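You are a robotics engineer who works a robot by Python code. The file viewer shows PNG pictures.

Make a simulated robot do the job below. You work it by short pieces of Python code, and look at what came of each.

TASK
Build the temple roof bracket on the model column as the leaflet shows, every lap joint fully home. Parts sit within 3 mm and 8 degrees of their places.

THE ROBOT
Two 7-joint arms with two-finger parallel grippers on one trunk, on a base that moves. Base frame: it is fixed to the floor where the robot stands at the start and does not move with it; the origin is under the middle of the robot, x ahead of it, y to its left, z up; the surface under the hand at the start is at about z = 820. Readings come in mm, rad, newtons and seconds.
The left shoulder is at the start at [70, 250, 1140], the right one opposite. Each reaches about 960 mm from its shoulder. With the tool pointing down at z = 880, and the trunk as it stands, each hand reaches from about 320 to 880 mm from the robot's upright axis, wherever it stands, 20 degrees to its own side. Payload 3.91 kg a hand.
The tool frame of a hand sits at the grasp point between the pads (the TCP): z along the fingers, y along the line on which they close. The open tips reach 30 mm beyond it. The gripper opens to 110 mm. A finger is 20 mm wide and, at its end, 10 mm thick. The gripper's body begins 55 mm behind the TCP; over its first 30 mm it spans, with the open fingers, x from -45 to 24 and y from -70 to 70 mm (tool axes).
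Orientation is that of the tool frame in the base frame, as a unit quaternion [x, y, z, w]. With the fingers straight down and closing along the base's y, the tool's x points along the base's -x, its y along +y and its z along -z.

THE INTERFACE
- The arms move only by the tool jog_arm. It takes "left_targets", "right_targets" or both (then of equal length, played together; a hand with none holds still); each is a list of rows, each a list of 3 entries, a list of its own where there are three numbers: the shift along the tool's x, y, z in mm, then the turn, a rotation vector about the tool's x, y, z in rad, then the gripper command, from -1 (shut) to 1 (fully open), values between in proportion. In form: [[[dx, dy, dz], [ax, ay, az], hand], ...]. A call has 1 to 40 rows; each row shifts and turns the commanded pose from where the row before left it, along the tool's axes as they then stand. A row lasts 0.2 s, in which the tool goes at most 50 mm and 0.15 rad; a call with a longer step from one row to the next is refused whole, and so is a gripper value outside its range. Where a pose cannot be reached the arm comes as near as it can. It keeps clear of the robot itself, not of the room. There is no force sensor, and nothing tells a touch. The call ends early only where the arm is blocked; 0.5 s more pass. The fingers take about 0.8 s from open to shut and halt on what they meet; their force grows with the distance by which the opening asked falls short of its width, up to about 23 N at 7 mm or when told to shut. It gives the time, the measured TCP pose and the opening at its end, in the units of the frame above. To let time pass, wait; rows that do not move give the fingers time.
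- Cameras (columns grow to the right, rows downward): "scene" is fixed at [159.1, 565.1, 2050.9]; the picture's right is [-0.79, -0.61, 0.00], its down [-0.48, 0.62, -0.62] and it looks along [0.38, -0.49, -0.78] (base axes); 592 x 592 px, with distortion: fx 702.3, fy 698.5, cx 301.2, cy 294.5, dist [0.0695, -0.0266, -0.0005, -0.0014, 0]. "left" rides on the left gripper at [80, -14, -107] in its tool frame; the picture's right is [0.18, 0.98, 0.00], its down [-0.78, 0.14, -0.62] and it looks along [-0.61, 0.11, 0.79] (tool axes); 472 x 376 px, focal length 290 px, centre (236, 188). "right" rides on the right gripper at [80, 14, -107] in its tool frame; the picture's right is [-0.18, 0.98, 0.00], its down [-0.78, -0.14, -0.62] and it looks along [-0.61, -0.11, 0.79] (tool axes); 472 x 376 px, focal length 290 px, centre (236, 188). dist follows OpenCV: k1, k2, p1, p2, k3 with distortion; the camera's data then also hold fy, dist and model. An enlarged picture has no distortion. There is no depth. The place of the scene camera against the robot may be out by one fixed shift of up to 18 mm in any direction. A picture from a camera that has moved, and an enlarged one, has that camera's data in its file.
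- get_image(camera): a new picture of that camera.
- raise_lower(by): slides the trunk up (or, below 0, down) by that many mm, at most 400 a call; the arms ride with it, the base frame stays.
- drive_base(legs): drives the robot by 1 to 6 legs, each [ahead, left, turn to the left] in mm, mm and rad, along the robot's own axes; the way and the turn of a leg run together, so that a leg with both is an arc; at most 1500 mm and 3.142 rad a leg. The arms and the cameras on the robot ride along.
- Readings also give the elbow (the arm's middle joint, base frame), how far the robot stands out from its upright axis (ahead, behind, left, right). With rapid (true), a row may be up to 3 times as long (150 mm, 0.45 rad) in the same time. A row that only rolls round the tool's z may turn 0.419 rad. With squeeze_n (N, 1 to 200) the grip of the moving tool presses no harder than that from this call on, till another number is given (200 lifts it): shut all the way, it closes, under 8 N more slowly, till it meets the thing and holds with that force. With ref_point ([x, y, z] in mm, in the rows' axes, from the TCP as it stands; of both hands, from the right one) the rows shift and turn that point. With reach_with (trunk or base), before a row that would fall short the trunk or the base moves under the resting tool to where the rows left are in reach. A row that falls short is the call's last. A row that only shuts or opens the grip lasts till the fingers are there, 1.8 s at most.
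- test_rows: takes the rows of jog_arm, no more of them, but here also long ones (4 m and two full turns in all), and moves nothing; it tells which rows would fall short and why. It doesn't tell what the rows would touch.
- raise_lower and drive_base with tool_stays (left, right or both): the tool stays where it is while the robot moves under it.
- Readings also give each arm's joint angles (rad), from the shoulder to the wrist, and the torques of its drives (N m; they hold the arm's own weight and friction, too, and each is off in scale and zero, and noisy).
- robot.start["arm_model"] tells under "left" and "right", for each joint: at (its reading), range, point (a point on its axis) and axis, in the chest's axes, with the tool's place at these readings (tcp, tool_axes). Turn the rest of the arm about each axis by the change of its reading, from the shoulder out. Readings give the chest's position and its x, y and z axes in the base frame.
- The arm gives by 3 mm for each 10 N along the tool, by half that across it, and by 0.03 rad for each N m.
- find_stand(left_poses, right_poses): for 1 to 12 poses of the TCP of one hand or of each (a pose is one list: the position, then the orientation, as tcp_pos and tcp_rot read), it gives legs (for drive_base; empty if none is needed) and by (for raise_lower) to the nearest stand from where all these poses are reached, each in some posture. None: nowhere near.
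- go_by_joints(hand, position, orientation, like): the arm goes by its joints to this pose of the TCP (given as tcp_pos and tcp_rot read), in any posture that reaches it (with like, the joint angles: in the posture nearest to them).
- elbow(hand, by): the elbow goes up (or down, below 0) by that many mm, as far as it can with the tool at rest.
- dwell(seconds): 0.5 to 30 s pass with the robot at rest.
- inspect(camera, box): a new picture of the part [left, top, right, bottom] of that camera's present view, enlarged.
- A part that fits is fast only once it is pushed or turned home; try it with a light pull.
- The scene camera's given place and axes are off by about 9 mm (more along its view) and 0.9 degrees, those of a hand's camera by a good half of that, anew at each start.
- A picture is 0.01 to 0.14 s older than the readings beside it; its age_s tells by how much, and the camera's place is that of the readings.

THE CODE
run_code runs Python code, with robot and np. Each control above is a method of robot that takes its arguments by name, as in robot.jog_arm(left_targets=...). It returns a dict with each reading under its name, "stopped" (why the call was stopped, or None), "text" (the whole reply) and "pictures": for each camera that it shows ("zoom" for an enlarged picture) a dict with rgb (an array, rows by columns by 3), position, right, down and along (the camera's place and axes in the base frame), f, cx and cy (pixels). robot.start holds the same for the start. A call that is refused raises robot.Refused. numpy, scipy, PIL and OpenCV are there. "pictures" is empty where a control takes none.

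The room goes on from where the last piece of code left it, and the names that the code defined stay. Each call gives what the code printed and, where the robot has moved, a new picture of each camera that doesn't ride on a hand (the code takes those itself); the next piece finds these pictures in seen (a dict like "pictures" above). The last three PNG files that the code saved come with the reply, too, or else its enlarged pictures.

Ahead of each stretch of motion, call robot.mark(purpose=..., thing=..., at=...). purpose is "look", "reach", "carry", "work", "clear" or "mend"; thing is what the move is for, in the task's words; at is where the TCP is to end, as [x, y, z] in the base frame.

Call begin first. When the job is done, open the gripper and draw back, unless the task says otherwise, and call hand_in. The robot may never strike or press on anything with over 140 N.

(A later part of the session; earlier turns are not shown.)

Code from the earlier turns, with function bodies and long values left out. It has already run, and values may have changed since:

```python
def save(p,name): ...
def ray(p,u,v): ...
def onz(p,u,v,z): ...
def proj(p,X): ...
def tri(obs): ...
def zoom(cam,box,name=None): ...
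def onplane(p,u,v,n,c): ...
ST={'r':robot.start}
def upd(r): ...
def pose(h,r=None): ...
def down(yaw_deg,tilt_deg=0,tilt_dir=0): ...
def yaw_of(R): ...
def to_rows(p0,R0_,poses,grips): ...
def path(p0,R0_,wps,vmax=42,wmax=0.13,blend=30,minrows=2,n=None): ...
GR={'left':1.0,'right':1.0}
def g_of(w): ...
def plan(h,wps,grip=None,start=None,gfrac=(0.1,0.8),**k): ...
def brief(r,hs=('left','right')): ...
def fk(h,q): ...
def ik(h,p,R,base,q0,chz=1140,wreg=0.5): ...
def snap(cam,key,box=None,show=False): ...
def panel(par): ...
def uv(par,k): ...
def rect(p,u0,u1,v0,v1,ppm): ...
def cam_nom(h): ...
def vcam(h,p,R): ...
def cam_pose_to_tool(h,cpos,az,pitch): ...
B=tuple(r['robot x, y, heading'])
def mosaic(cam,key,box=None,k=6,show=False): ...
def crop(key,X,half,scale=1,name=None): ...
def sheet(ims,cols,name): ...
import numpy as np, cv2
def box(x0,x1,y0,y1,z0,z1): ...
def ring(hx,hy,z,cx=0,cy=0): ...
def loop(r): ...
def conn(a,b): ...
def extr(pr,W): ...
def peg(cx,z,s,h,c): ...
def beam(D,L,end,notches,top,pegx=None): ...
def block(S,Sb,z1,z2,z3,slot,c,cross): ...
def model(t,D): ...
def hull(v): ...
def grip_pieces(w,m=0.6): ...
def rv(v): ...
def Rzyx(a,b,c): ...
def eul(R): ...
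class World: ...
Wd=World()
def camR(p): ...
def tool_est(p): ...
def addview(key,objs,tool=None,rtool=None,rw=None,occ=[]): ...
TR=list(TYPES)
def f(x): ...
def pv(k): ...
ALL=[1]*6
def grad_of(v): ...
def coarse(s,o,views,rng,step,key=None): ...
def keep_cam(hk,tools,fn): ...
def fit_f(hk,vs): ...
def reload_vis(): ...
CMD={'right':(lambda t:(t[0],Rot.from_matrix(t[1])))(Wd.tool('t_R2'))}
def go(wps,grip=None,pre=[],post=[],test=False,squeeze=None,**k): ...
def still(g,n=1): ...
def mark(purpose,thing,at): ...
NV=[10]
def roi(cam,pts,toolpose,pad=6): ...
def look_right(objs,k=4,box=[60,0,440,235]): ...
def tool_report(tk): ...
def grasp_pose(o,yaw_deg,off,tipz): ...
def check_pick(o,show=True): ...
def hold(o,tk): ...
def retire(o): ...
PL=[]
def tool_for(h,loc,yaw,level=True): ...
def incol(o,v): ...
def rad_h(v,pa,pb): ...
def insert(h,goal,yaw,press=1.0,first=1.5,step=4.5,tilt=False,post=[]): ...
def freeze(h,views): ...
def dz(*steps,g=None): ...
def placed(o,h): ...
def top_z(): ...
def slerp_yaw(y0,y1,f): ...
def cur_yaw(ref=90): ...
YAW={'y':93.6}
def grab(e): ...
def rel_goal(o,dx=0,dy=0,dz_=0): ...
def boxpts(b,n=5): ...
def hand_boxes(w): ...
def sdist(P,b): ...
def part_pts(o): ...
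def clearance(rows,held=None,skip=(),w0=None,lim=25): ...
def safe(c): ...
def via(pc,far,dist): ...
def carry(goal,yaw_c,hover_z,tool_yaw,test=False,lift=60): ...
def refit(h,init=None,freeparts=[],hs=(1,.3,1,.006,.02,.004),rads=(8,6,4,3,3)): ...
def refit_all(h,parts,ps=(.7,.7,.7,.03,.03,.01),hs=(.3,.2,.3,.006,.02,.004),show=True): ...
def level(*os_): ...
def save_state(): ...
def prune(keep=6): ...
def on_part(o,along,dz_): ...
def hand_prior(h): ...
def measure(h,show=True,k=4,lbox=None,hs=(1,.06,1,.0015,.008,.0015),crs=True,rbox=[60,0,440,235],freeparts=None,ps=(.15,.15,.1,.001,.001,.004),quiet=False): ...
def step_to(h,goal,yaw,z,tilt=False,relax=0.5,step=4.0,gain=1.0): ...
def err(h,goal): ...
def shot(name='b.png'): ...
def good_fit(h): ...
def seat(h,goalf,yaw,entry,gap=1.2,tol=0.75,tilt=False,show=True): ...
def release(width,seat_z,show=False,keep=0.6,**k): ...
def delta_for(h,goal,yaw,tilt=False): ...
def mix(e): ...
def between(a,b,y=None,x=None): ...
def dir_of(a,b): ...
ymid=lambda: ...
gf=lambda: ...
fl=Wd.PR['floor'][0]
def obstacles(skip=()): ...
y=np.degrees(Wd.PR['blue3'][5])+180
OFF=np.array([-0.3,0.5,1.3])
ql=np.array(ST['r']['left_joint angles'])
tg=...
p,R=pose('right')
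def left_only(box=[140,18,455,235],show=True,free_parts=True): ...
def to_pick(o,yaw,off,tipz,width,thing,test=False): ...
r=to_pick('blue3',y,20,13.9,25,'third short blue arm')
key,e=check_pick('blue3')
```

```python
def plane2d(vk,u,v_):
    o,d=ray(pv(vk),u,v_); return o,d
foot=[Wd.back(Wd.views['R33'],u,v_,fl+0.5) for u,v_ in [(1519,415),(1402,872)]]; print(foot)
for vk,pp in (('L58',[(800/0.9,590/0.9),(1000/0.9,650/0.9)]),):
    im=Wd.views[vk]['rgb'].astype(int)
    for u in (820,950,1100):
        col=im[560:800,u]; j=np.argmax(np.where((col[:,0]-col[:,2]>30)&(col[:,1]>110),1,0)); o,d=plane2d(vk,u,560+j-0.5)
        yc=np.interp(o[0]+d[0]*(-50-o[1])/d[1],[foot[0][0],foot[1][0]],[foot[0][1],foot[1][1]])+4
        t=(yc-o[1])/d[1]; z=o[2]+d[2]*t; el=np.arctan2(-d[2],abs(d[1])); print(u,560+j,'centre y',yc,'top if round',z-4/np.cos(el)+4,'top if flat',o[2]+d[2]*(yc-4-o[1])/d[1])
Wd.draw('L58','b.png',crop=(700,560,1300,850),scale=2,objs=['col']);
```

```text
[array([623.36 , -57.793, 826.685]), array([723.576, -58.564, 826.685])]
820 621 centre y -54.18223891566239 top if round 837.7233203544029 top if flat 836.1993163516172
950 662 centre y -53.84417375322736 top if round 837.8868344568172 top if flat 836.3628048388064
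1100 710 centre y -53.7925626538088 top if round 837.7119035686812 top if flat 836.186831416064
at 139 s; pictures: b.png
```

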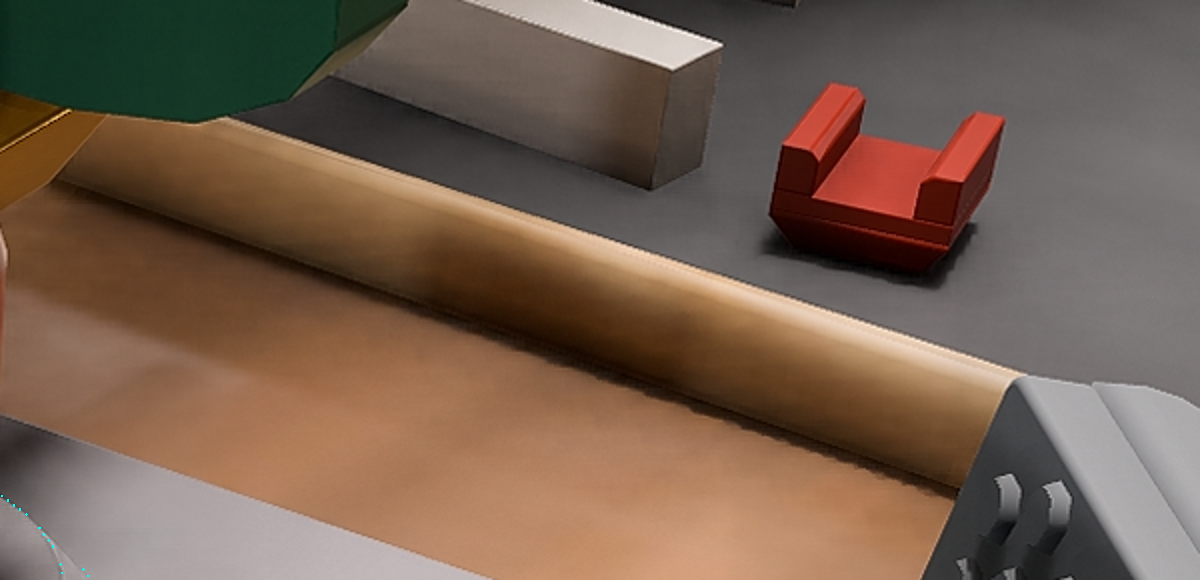

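```python
h=grab(mix(e))
gf=lambda:Wd.PR['yel2'][:3]*[1,1,0]+[-0.05,0,50.9]; yc=89.6
r=carry(gf(),yc,gf()[2]+7+3.5,93.6,lift=45)
measure(h); goal=seat(h,gf,yc,7,gap=1.1,tilt=True)
```

```text
rows 4 t 140.5 stopped None | cmd [ 486.122 -287.24   868.357] read-cmd [ 0.778 -0.16   2.143] [-5.813  2.487  2.763] w 12.9 
   q [1.038, 1.253, -1.702, 2.353, -2.159, 1.264, -0.169] tau [12.3, 7.53, 5.1, 5.49, 0.02, 0.06, 0.15] chest [75.5, -100.4, 1259.6]
clearance {'rim': (2.1, 0)}
14 every row is in reach
rows 14 t 144.4 stopped None | cmd [ 578.769   92.703 1003.67 ] read-cmd [-0.469 -0.503  1.53 ] [-5.579 -2.986 -3.162] w 12.9 
   q [1.398, 0.269, -1.525, 1.677, -1.74, 1.59, 0.098] tau [28.28, 0.46, 8.15, 2.06, 0.0, -0.11, 0.11] chest [76.8, -97.7, 1259.4]
coarse hand [ 0.2   -0.6   -0.004] 0.54
R60 coarse 0.62 [ 0.   -0.75  0.  ] 0.61
 R col 57/71 0.52 plate 15/20 0.91 big 181/261 0.23 blue1 35/37 0.10 garm 53/61 0.63 yel1 128/134 0.49 yel2 85/131 0.42 redE 102/118 0.25 redF 23/28 0.43 blueL 218/242 0.24 blue2 185/279 0.56 blue3_h 252/288 0.36
 L col 41/42 0.38 plate 36/36 0.40 big 114/122 0.20 blue1 59/66 0.60 garm 48/60 0.63 yel1 2/2 0.59 yel2 124/139 0.57 redF 97/102 0.50 blueL 147/184 0.67 blue2 179/209 0.65 blue3_h 171/213 0.61
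 true-cmd [ 0.541 -0.756  1.243]
 in hand [ 20.23    0.01  -44.291] [-0.269 -0.044  0.316] 
 HELD IN COLUMN FRAME [-46.655  -1.44   60.116  -0.237   0.343  89.763]
err [-1.168  1.177 -9.216]
rows 2 t 145.4 stopped None | cmd [ 578.408   93.197 1001.885] read-cmd [-0.008 -0.297  0.715] [-1.358  2.602 -4.605] w 12.9 
   q [1.393, 0.269, -1.524, 1.676, -1.74, 1.583, 0.096] tau [28.85, -0.81, 8.07, 1.58, 0.09, 0.09, 0.18] chest [76.8, -97.7, 1259.4]
R61 coarse 0.63 [ 0.   -1.25  0.  ] 0.63
 true-cmd [-0.111 -0.893  1.002]
 in hand [ 20.226   0.005 -44.28 ] [-0.254 -0.029  0.292] 
 HELD IN COLUMN FRAME [-47.89   -0.733  58.232   0.096  -0.017  89.756]
err [ 0.052  0.446 -7.332]
rows 3 t 146.4 stopped None | cmd [578.778  93.262 995.268] read-cmd [-0.478 -0.562 -0.068] [-1.358  2.602 -4.605] w 12.9 
   q [1.384, 0.269, -1.531, 1.672, -1.749, 1.576, 0.094] tau [28.99, 0.08, 8.45, 1.94, 0.08, 0.09, 0.06] chest [76.8, -97.8, 1259.4]
R62 coarse 0.63 [-0.25 -1.    1.  ] 0.62
 R col 60/78 0.44 plate 17/19 0.72 big 207/261 0.24 blue1 38/39 0.16 garm 50/63 0.53 yel1 134/138 0.54 yel2 94/148 0.43 redE 100/118 0.32 redF 31/37 0.26 blueL 203/223 0.30 blue2 179/269 0.68 blue3_h 241/288 0.36
 L col 39/43 0.33 plate 36/36 0.38 big 126/135 0.20 blue1 51/60 0.59 garm 41/50 0.92 yel1 2/2 0.36 yel2 89/102 0.48 redE 11/12 0.28 redF 97/102 0.49 blueL 164/200 0.60 blue2 177/209 0.57 blue3_h 160/202 0.63
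 true-cmd [-0.765 -0.311  0.898]
 in hand [ 20.224   0.002 -44.299] [-0.257 -0.036  0.268] 
 HELD IN COLUMN FRAME [-48.113  -0.08   51.489   0.078  -0.014  89.719]
   yel2 [-47.875  -0.267  41.062  -0.012   0.007 179.556] moved [-0.088  0.02   0.007]
FINAL err [ 0.188 -0.187 -0.589]
at 146 s; pictures: scene, a.png, b.png
```

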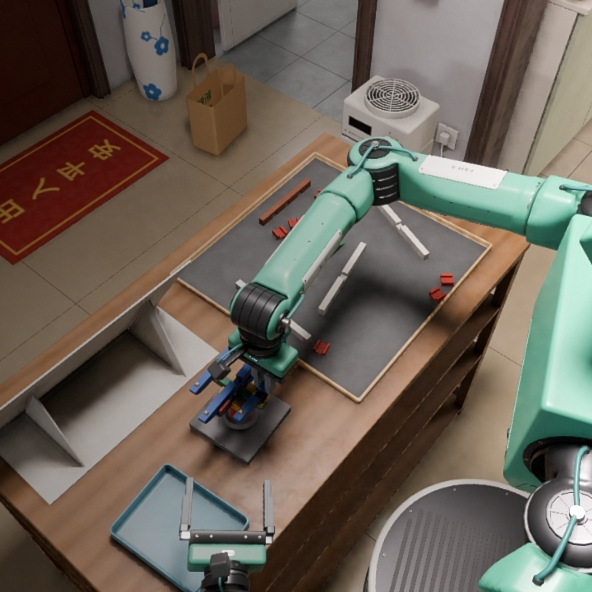

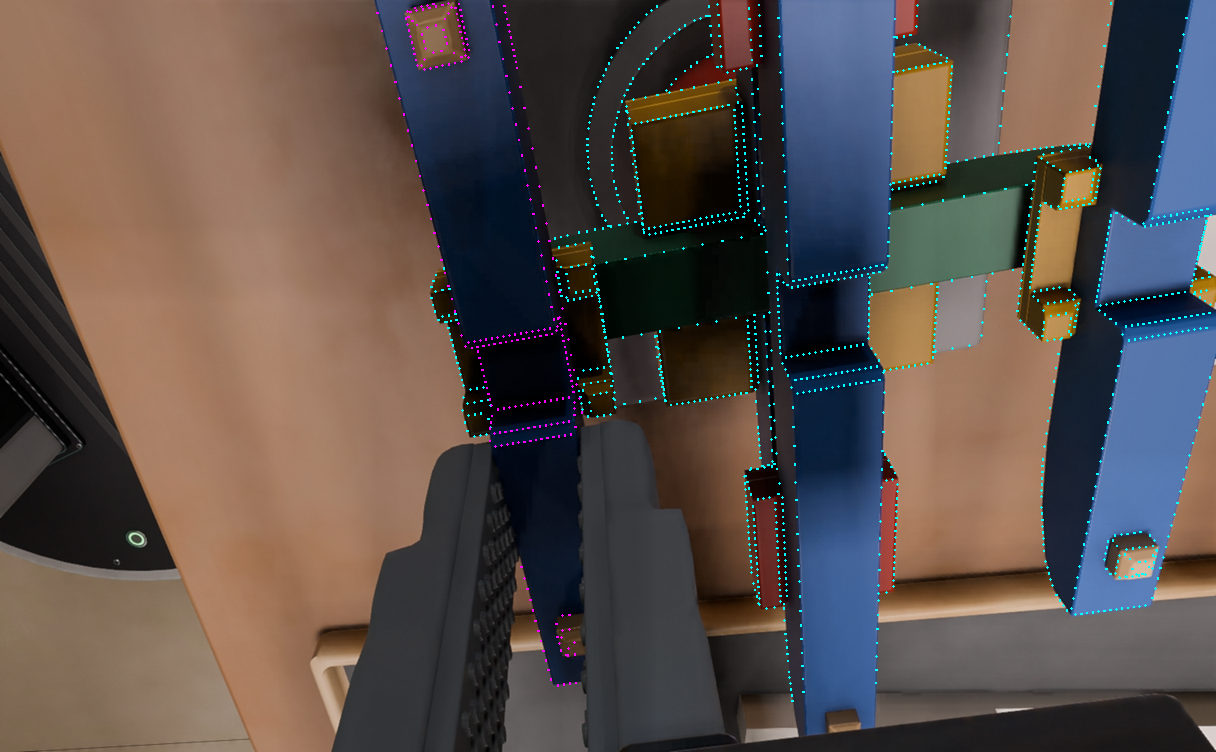

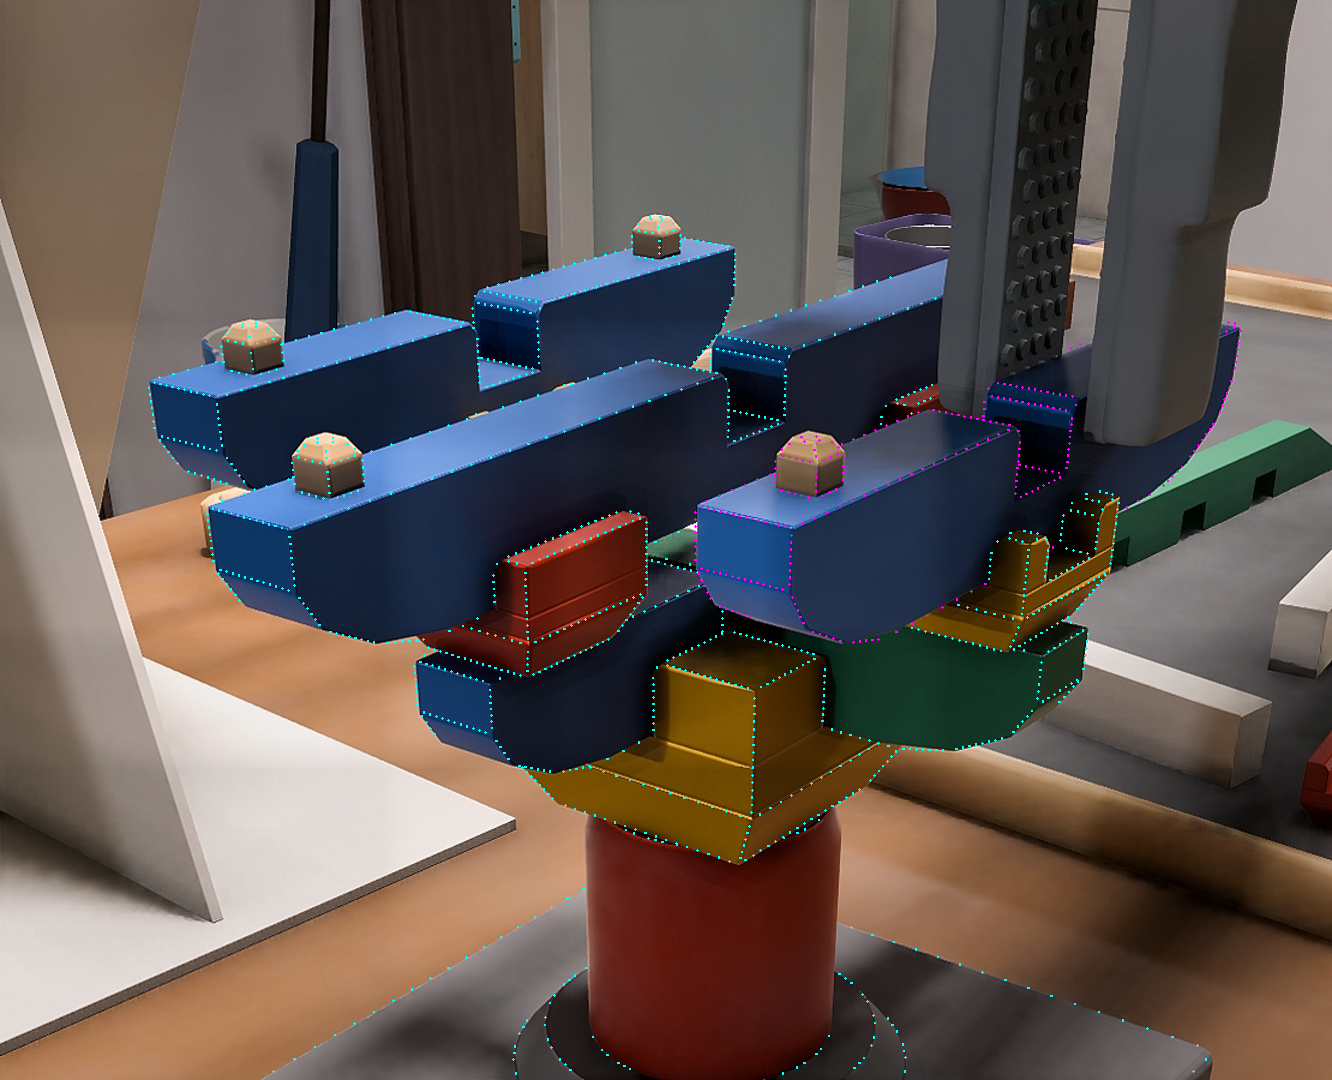

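```python
release(24,goal[2]); shot()
OFF=np.array([-1.0,0.6,1.6])
y=np.degrees(Wd.PR['ang'][5])+180
r=to_pick('ang',y,24,8.5,26,'long green beam')
key,e=check_pick('ang')
```

```text
rows 1 t 147.0 stopped None | cmd [578.778  93.262 995.268] read-cmd [-0.678 -0.662 -0.068] [-4.184  2.524 -4.601] w 24.0 
   q [1.386, 0.265, -1.531, 1.669, -1.747, 1.576, 0.093] tau [29.04, -0.01, 8.19, 2.03, 0.01, 0.01, 0.11] chest [76.8, -97.7, 1259.4]
R63 coarse 0.64 [ 0.25 -0.75  1.  ] 0.61
 true-cmd [-0.645  0.19   1.266]
   big [ 0.232 -0.196 -0.051  0.039 -0.033 89.654] moved [-0.018  0.055 -0.016]
   blue1 [ 0.475 -0.025 20.993  0.016  0.087 89.783] moved [-0.027  0.106  0.089]
   garm [  0.252  -0.336  20.898   0.074  -0.008 179.76 ] moved [-0.124  0.041  0.03 ]
   yel1 [ 48.211  -0.403  40.875  -0.014  -0.076 179.475] moved [-0.13   0.026  0.074]
   yel2 [-47.965  -0.168  41.028  -0.083   0.094 179.646] moved [-0.09   0.099 -0.034]
   redE [ -0.046 -48.232  40.91   -0.013  -0.017  89.784] moved [-0.03   0.066  0.024]
   redF [ 0.31  47.844 41.04  -0.06  -0.015 89.672] moved [-0.027  0.068  0.021]
   blueL [-0.117  0.101 50.757 -0.013  0.094 89.766] moved [-0.034  0.056  0.031]
   blue2 [48.614 -0.381 50.623 -0.264  0.063 89.608] moved [ 0.011 -0.031 -0.02 ]
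   blue3 [-48.215  -0.45   50.89    0.107   0.158  89.517] moved [-0.101 -0.37  -0.01 ]
clearance {'yel2': (18.0, 0), 'redE': (22.5, 0), 'blueL': (18.9, 0), 'blue3': (6.6, 0), 'ang': (17.2, 13)}
clearance {}
14 every row is in reach
rows 14 t 150.8 stopped None | cmd [ 740.666 -290.324  891.585] read-cmd [-1.866 -0.576  1.915] [-2.779  5.682  0.619] w 25.2 
   q [1.218, 1.045, -1.548, 1.665, -1.775, 1.311, -0.592] tau [22.95, 5.21, 7.67, 2.43, -0.01, 0.16, 0.13] chest [77.0, -100.0, 1259.6]
coarse (array([-0.25, -0.5 ,  0.  ]), np.float64(0.6143704555031453))
R64 {'ang': (143, 180, 0.2), 'white2': (137, 163, 0.4), 'redB': (179, 182, 0.34), 'redC': (84, 84, 0.4)}
part shift [-0.147 -0.039  0.     0.     0.     0.001]
true [ 739.369 -290.824  893.73 ] true-cmd [-1.297 -0.5    2.145] [-3.089  6.331  0.281]  true-read [-0.174 -0.468  0.11 ] [1.334 0.824 0.505]
at 151 s; pictures: scene, b.png, a.png
```

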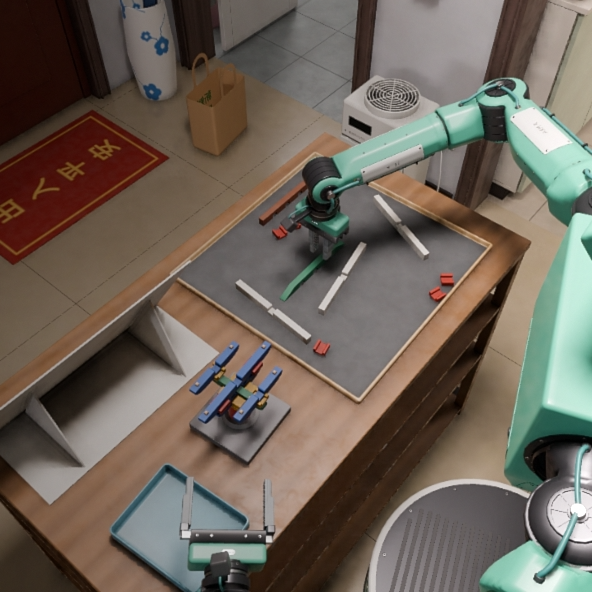

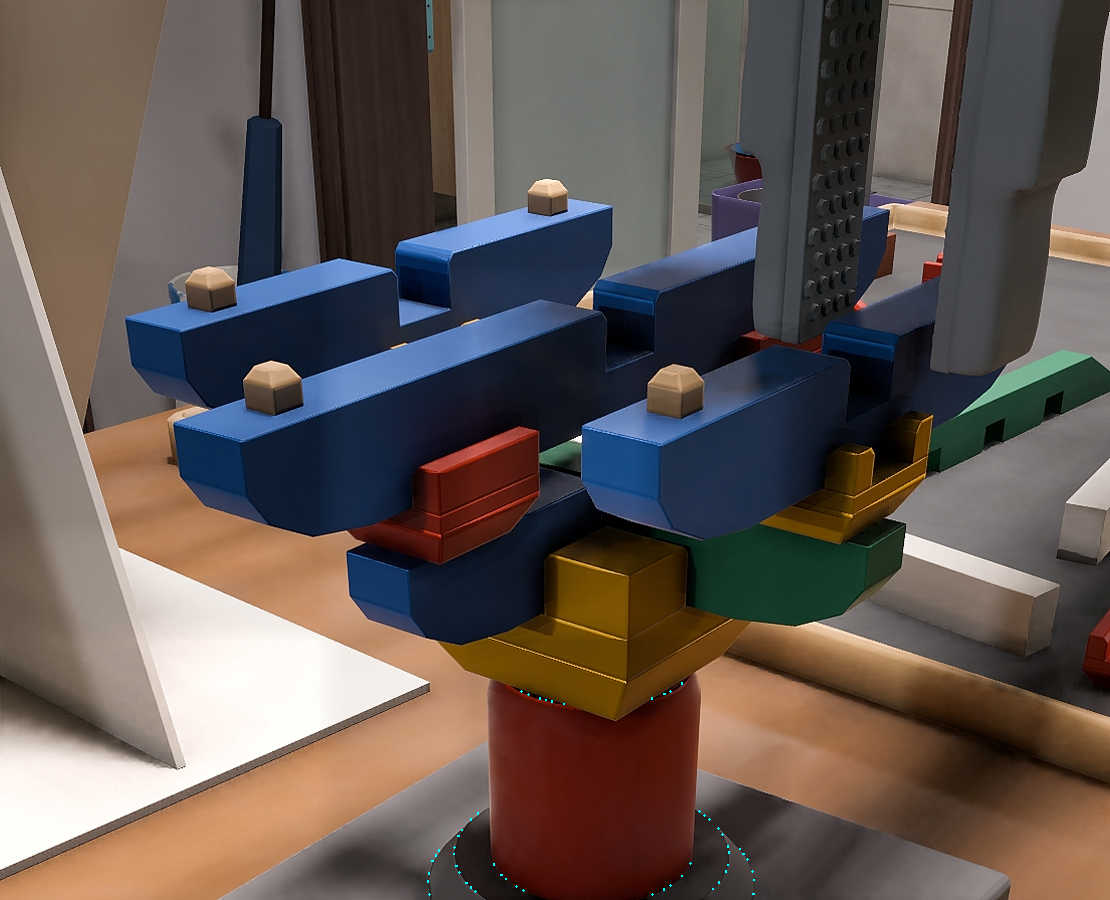

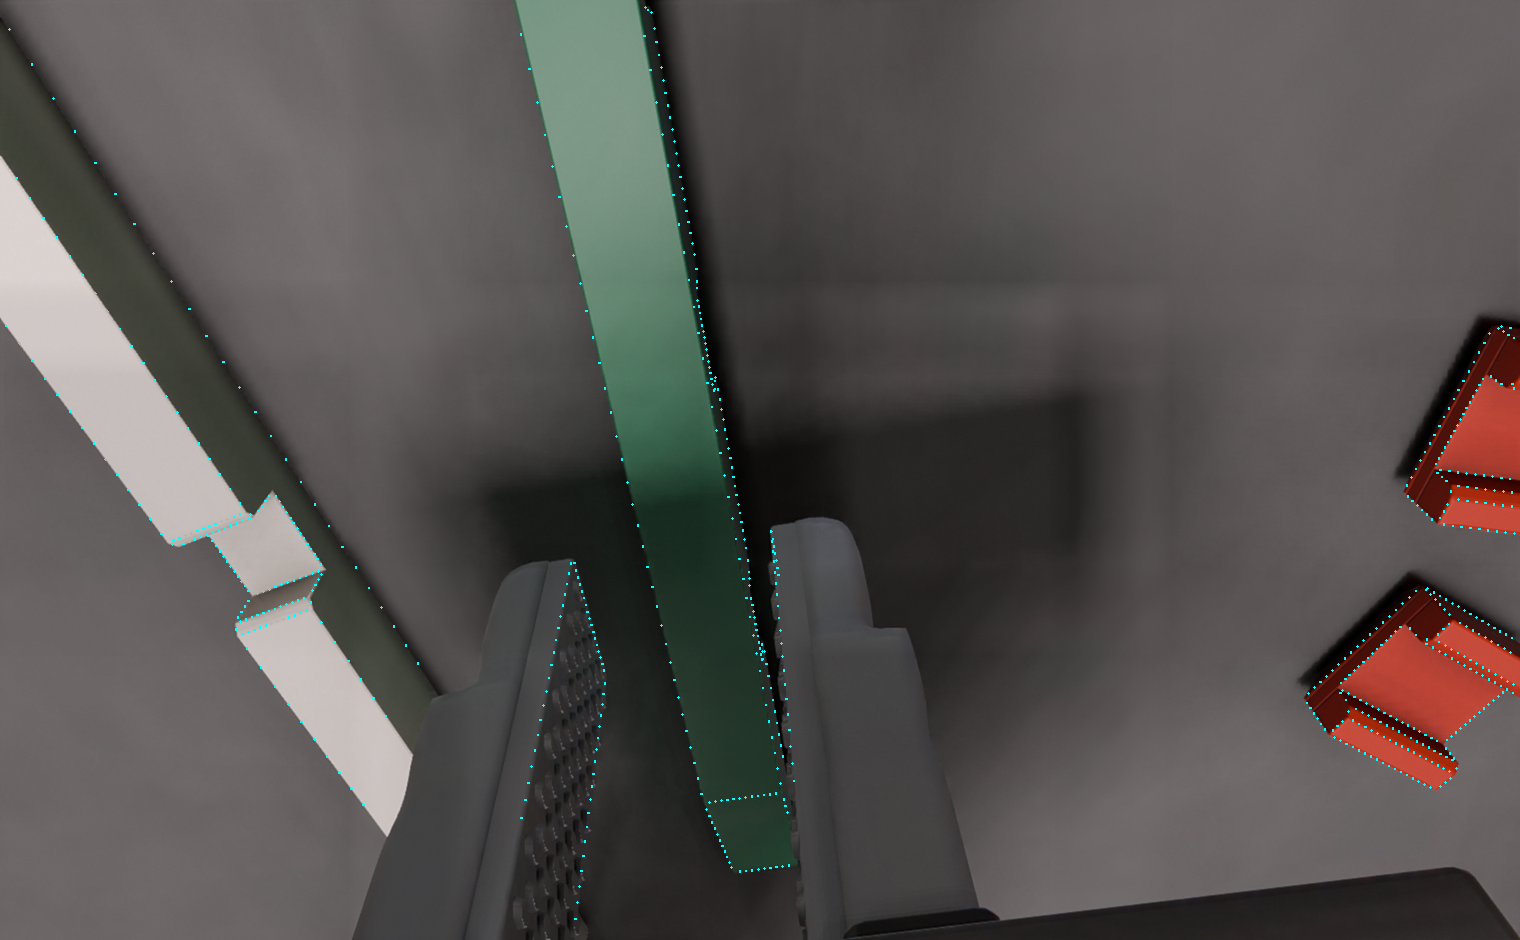

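```python
OFFC=np.array([-0.8,0.6,1.4]); NEU=np.array([-0.9,0.4,1.5]); LBOX=[135,15,350,168]
h=grab(mix(e))
def cross_goal(names,z):
    P=np.array([Wd.PR[o][:2] for o in names])-np.array([[48,0],[0,0],[-48,0]])
    return np.r_[(P.max(0)+P.min(0))/2,z]
gf=lambda:cross_goal(['blue2','blueL','blue3'],50.85); yc=dir_of('blue2','blue3')%360; print(gf(),yc)
r=carry(gf(),yc,gf()[2]+20+3.5,183.6)
measure(h); print(err(h,gf()))
```

```text
rows 4 t 152.3 stopped None | cmd [ 740.67  -289.504  862.884] read-cmd [-1.27   0.304  1.416] [ 2.852  2.806 -0.613] w 12.9 
   q [1.175, 1.023, -1.557, 1.627, -1.801, 1.255, -0.597] tau [21.92, 5.7, 7.84, 2.02, 0.01, -0.02, 0.11] chest [77.0, -100.1, 1259.6]
[ 0.2   -0.174 50.85 ] 180.04062951502524
clearance {'panel': (52.1, 10)}
17 every row is in reach
rows 17 t 156.2 stopped None | cmd [ 649.661  116.954 1011.82 ] read-cmd [-0.961  2.246 -0.02 ] [-3.873 -4.126  0.831] w 12.9 
   q [1.452, 0.202, -1.548, 1.417, -1.691, 1.552, -1.67] tau [31.49, 0.24, 7.88, 1.85, 0.03, 0.15, 0.18] chest [76.7, -98.5, 1260.0]
coarse hand [-0.8  1.   0. ] 0.68
R65 coarse 0.6 [ 0.25 -1.25  0.5 ] 0.64
 R col 40/54 0.64 plate 35/40 0.56 big 153/183 0.29 blue1 28/38 0.87 garm 24/28 0.17 yel2 22/31 0.41 redE 105/111 0.35 redF 86/111 0.29 blueL 281/327 0.55 blue2 119/179 0.57 blue3 95/126 0.18 ang_h 86/105 0.23
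 L col 40/41 0.53 plate 36/36 0.21 big 110/122 0.27 blue1 50/62 0.56 garm 35/50 0.89 yel1 3/3 0.18 yel2 84/101 0.50 redE 24/25 0.47 redF 96/102 0.33 blueL 129/170 0.68 blue2 132/138 0.40 blue3 150/178 0.71 ang_h 275/298 0.59
 true-cmd [-0.966  1.932  0.58 ]
 in hand [ 23.208  -0.083 -37.592] [-0.175  0.028  0.09 ] 
 HELD IN COLUMN FRAME [   0.998    1.183   74.383   -0.051    0.162 -179.907]
[ -0.746  -1.283 -23.533]
at 156 s; pictures: scene, a.png, b.png
```

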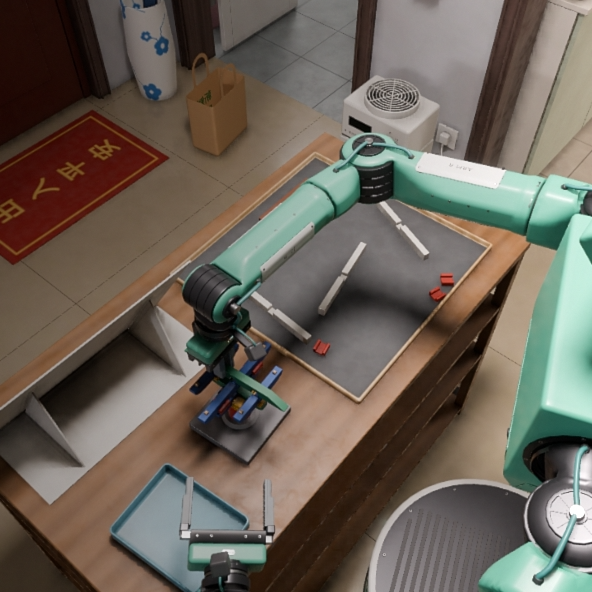

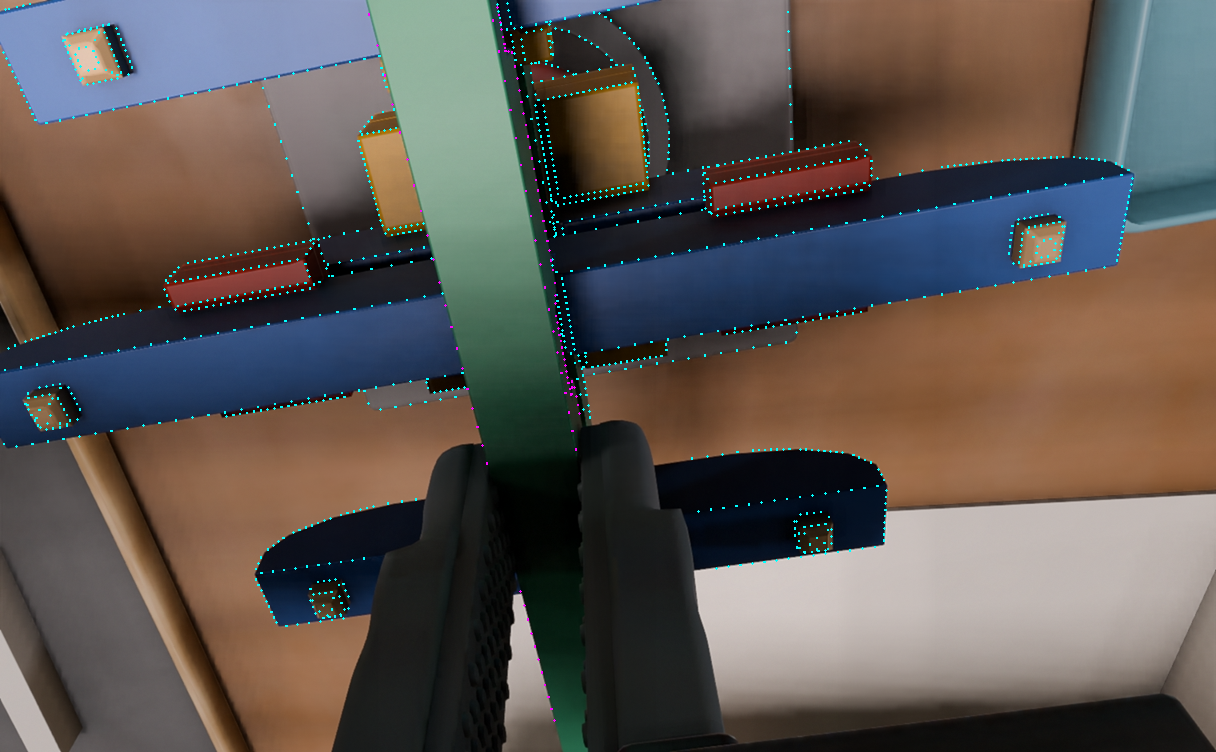

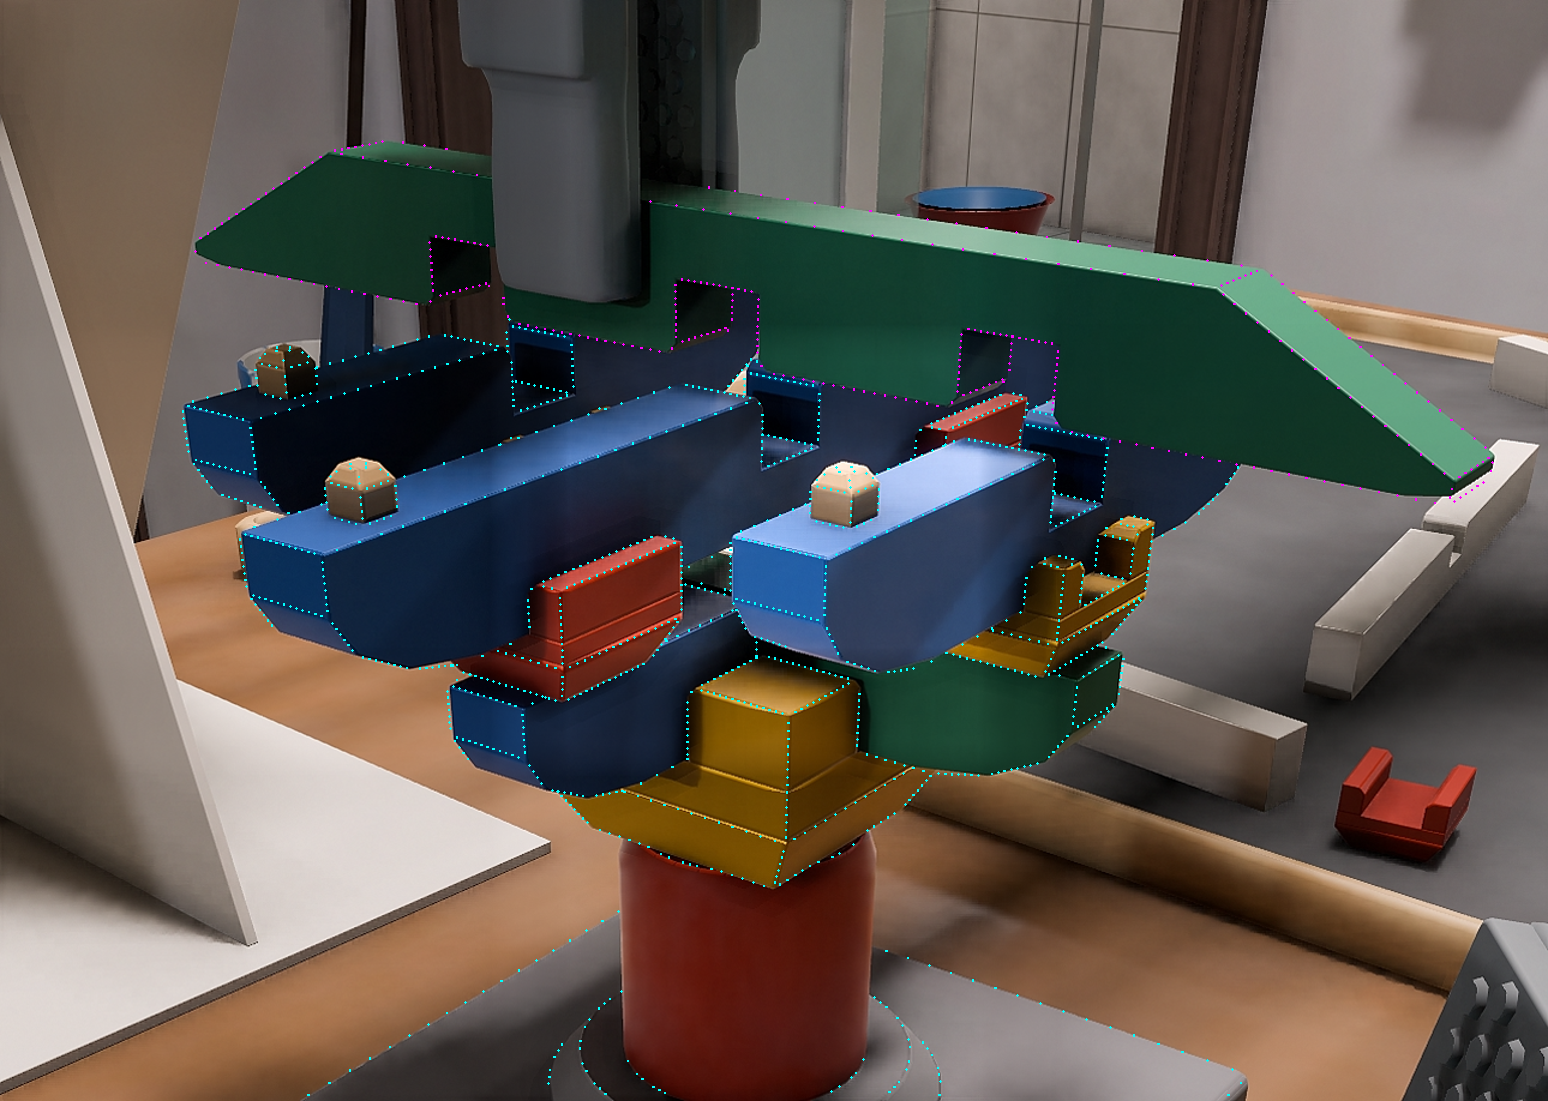

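```python
mark('work','long green beam',delta_for(h,gf(),yc)[0]+OFFC)
g=gf(); step_to(h,g,yc,g[2]+21,relax=0.4); measure(h,crs=False,show=False,quiet=True); print(err(h,gf()))
assert np.linalg.norm(err(h,gf())[:2])<0.9
g=gf(); step_to(h,g,yc,g[2]+11.8,relax=0.35); measure(h,crs=False); print(err(h,gf()))
```

```text
rows 2 t 157.6 stopped None | cmd [ 648.97   116.24  1008.919] read-cmd [-2.27   0.86   0.081] [-1.937 -2.063  0.831] w 12.9 
   q [1.449, 0.208, -1.55, 1.428, -1.693, 1.548, -1.667] tau [31.19, 0.46, 7.97, 1.59, 0.06, 0.17, 0.14] chest [76.6, -98.5, 1260.0]
R66 coarse 0.61 [ 0.75 -0.25  0.  ] 0.65
 true-cmd [-1.671  1.111  0.411]
 in hand [ 23.231  -0.09  -37.52 ] [-0.167  0.026  0.079] 
 HELD IN COLUMN FRAME [  -0.503   -0.23    71.378   -0.06     0.178 -179.95 ]
[  0.757   0.121 -20.528]
rows 4 t 158.6 stopped None | cmd [649.448 116.657 999.81 ] read-cmd [-0.648  1.543 -0.71 ] [-1.937 -2.063  0.831] w 12.9 
   q [1.436, 0.204, -1.559, 1.415, -1.702, 1.536, -1.674] tau [31.23, -0.63, 7.78, 1.59, -0.03, -0.04, 0.17] chest [76.7, -98.5, 1259.9]
R67 coarse 0.6 [ 0.5  -0.75  1.  ] 0.63
 R col 37/52 0.66 plate 32/37 0.52 big 160/189 0.35 blue1 46/48 0.57 garm 22/26 0.33 yel2 29/38 0.65 redE 93/111 0.43 redF 98/115 0.68 blueL 291/340 0.55 blue2 118/186 0.62 blue3 87/126 0.27 ang_h 84/105 0.29
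 L col 41/43 0.53 plate 36/36 0.28 big 119/135 0.37 blue1 46/61 0.78 garm 36/52 0.83 yel2 79/93 0.45 redF 95/101 0.23 blueL 147/190 0.74 blue2 107/111 0.37 blue3 135/165 0.74 ang_h 202/227 0.43
 true-cmd [-0.54   0.941  1.214]
 in hand [ 23.256  -0.101 -37.351] [-0.164  0.054  0.078] 
 HELD IN COLUMN FRAME [   1.063   -0.085   63.259   -0.048    0.159 -179.938]
[ -0.817  -0.091 -12.409]
at 159 s; pictures: scene, a.png, b.png
```

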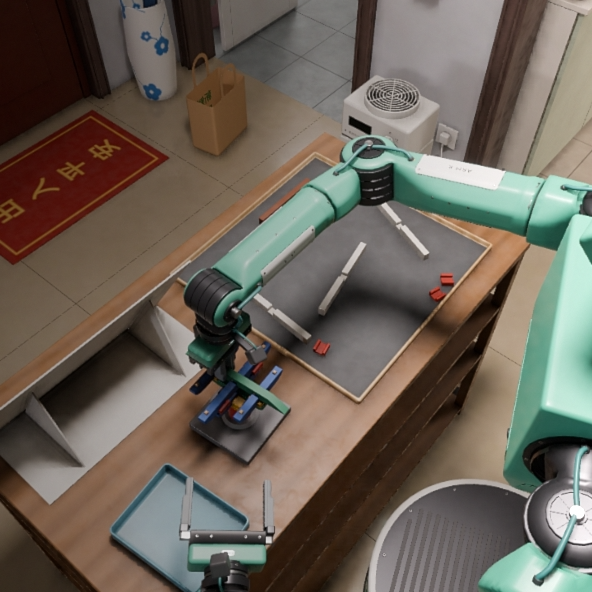

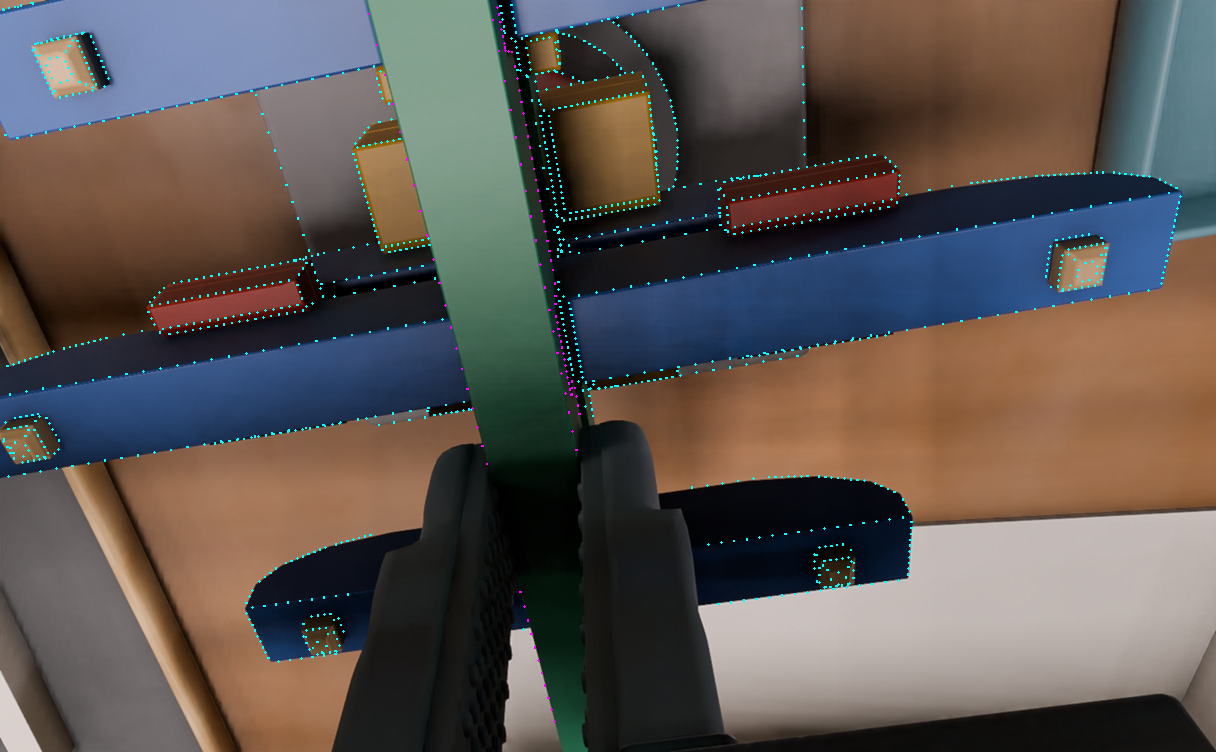

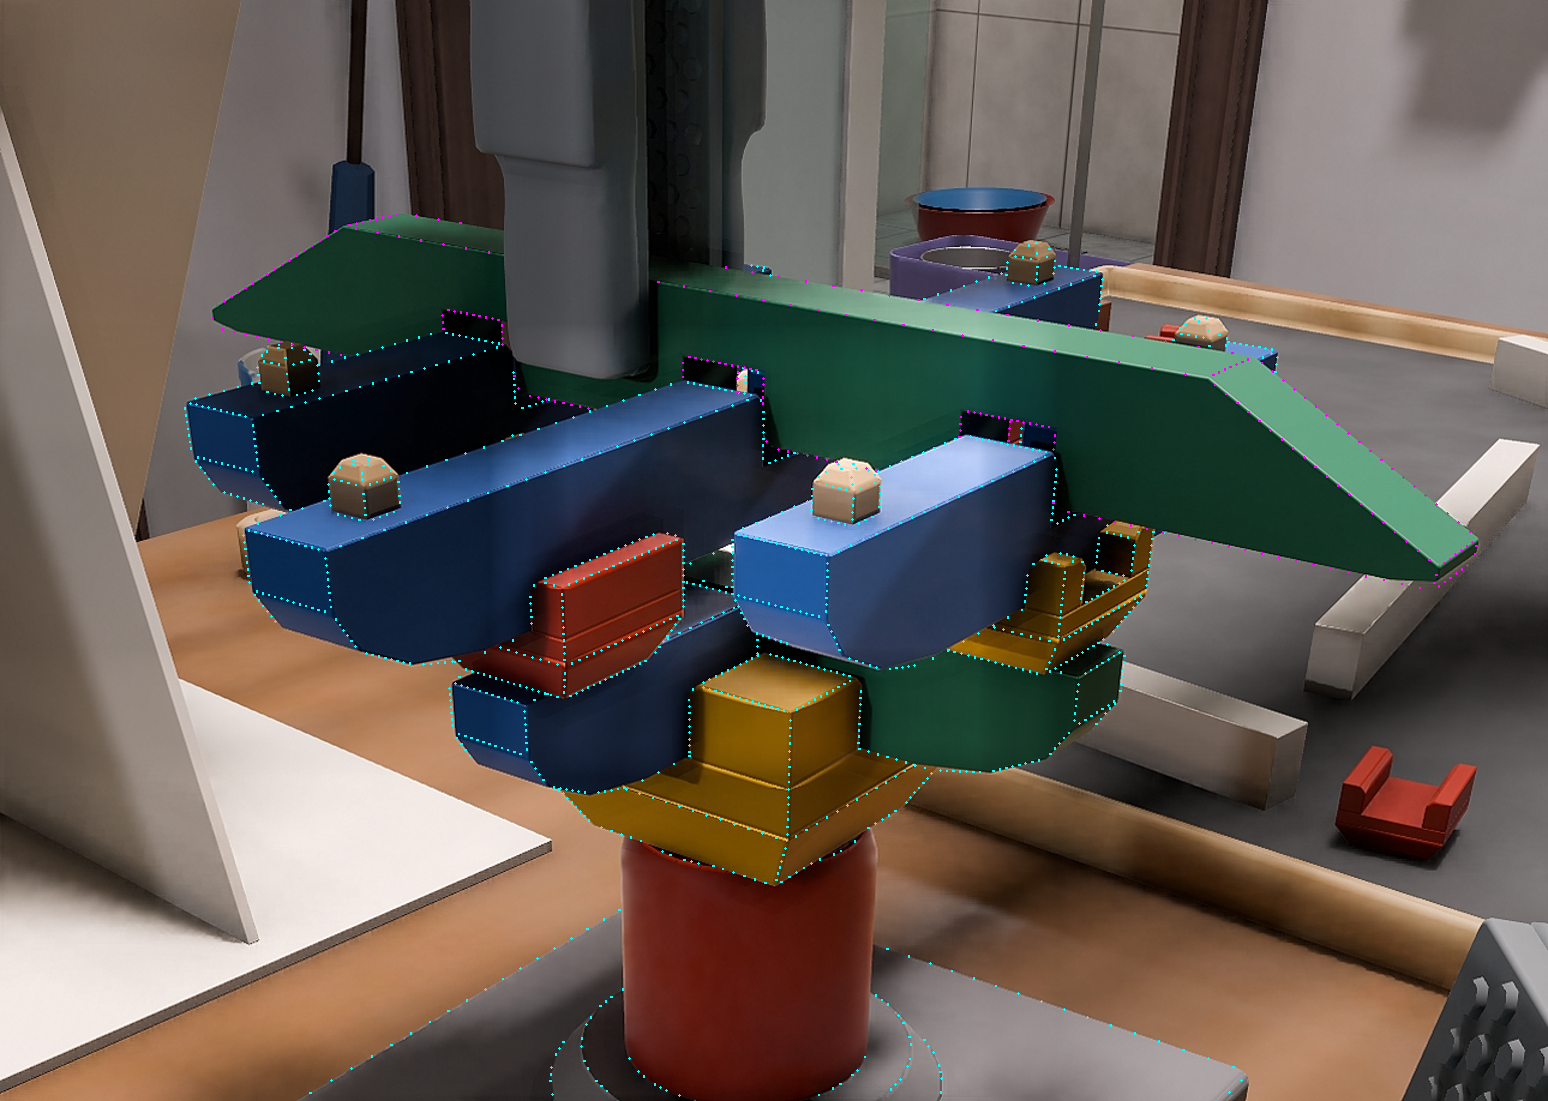

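```python
import inspect as _i
print(h,ST.get('held'),yc,gf(),err(h,gf()))
```

```text
ang_h ('ang', 'ang_h', 'long green beam') 180.04062951502524 [ 0.246 -0.176 50.85 ] [ -0.817  -0.091 -12.409]
at 159 s; pictures: none, as the robot has not moved
```

```python
g=gf(); mark('carry','long green beam',CMD['right'][0]-[0,0,11.4])
step_to(h,g,yc,g[2]+1.0,relax=0.3,gain=0.7)
measure(h,crs=False); print(err(h,gf()),good_fit(h))
```

```text
rows 4 t 159.7 stopped None | cmd [648.957 116.671 988.315] read-cmd [-3.457 -0.671 -0.015] [-1.937 -2.063  0.831] w 12.9 
   q [1.422, 0.206, -1.567, 1.419, -1.716, 1.522, -1.669] tau [30.65, -0.4, 7.56, 1.51, 0.04, -0.08, 0.22] chest [76.7, -98.5, 1259.9]
R68 coarse 0.61 [1.   0.25 2.5 ] 0.58
 R col 32/43 0.40 plate 14/20 0.91 big 168/183 0.62 blue1 48/60 0.51 garm 15/18 0.46 yel2 26/41 0.70 redE 62/95 0.59 redF 95/118 0.42 blueL 209/336 0.83 blue2 141/204 0.52 blue3 132/176 0.21 ang_h 72/83 0.38
 L col 36/46 0.90 plate 36/36 0.36 big 111/122 0.34 blue1 56/63 0.86 garm 36/52 0.68 yel1 2/2 0.25 yel2 55/63 0.57 redE 5/6 0.43 redF 94/102 0.44 blueL 159/213 0.85 blue2 97/106 0.49 blue3 160/202 0.64 ang_h 138/153 0.31
 true-cmd [-1.586  0.334  1.445]
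 in hand [ 23.261  -0.084 -37.415] [-0.182  0.061  0.075] 
 HELD IN COLUMN FRAME [  -0.527   -0.606   51.941   -0.035    0.146 -179.969]
   blueL [-0.201 -0.488 50.785 -0.101  0.028 89.916] moved [-0.32  -0.595  0.021]
   blue2 [48.192 -0.383 50.837 -0.017 -0.039 89.943] moved [-0.449 -0.109  0.015]
   blue3 [-48.146  -0.547  50.787  -0.03    0.007  89.964] moved [ 0.003 -0.09  -0.034]
[ 0.522  0.141 -1.091] True
at 160 s; pictures: scene, a.png, b.png
```

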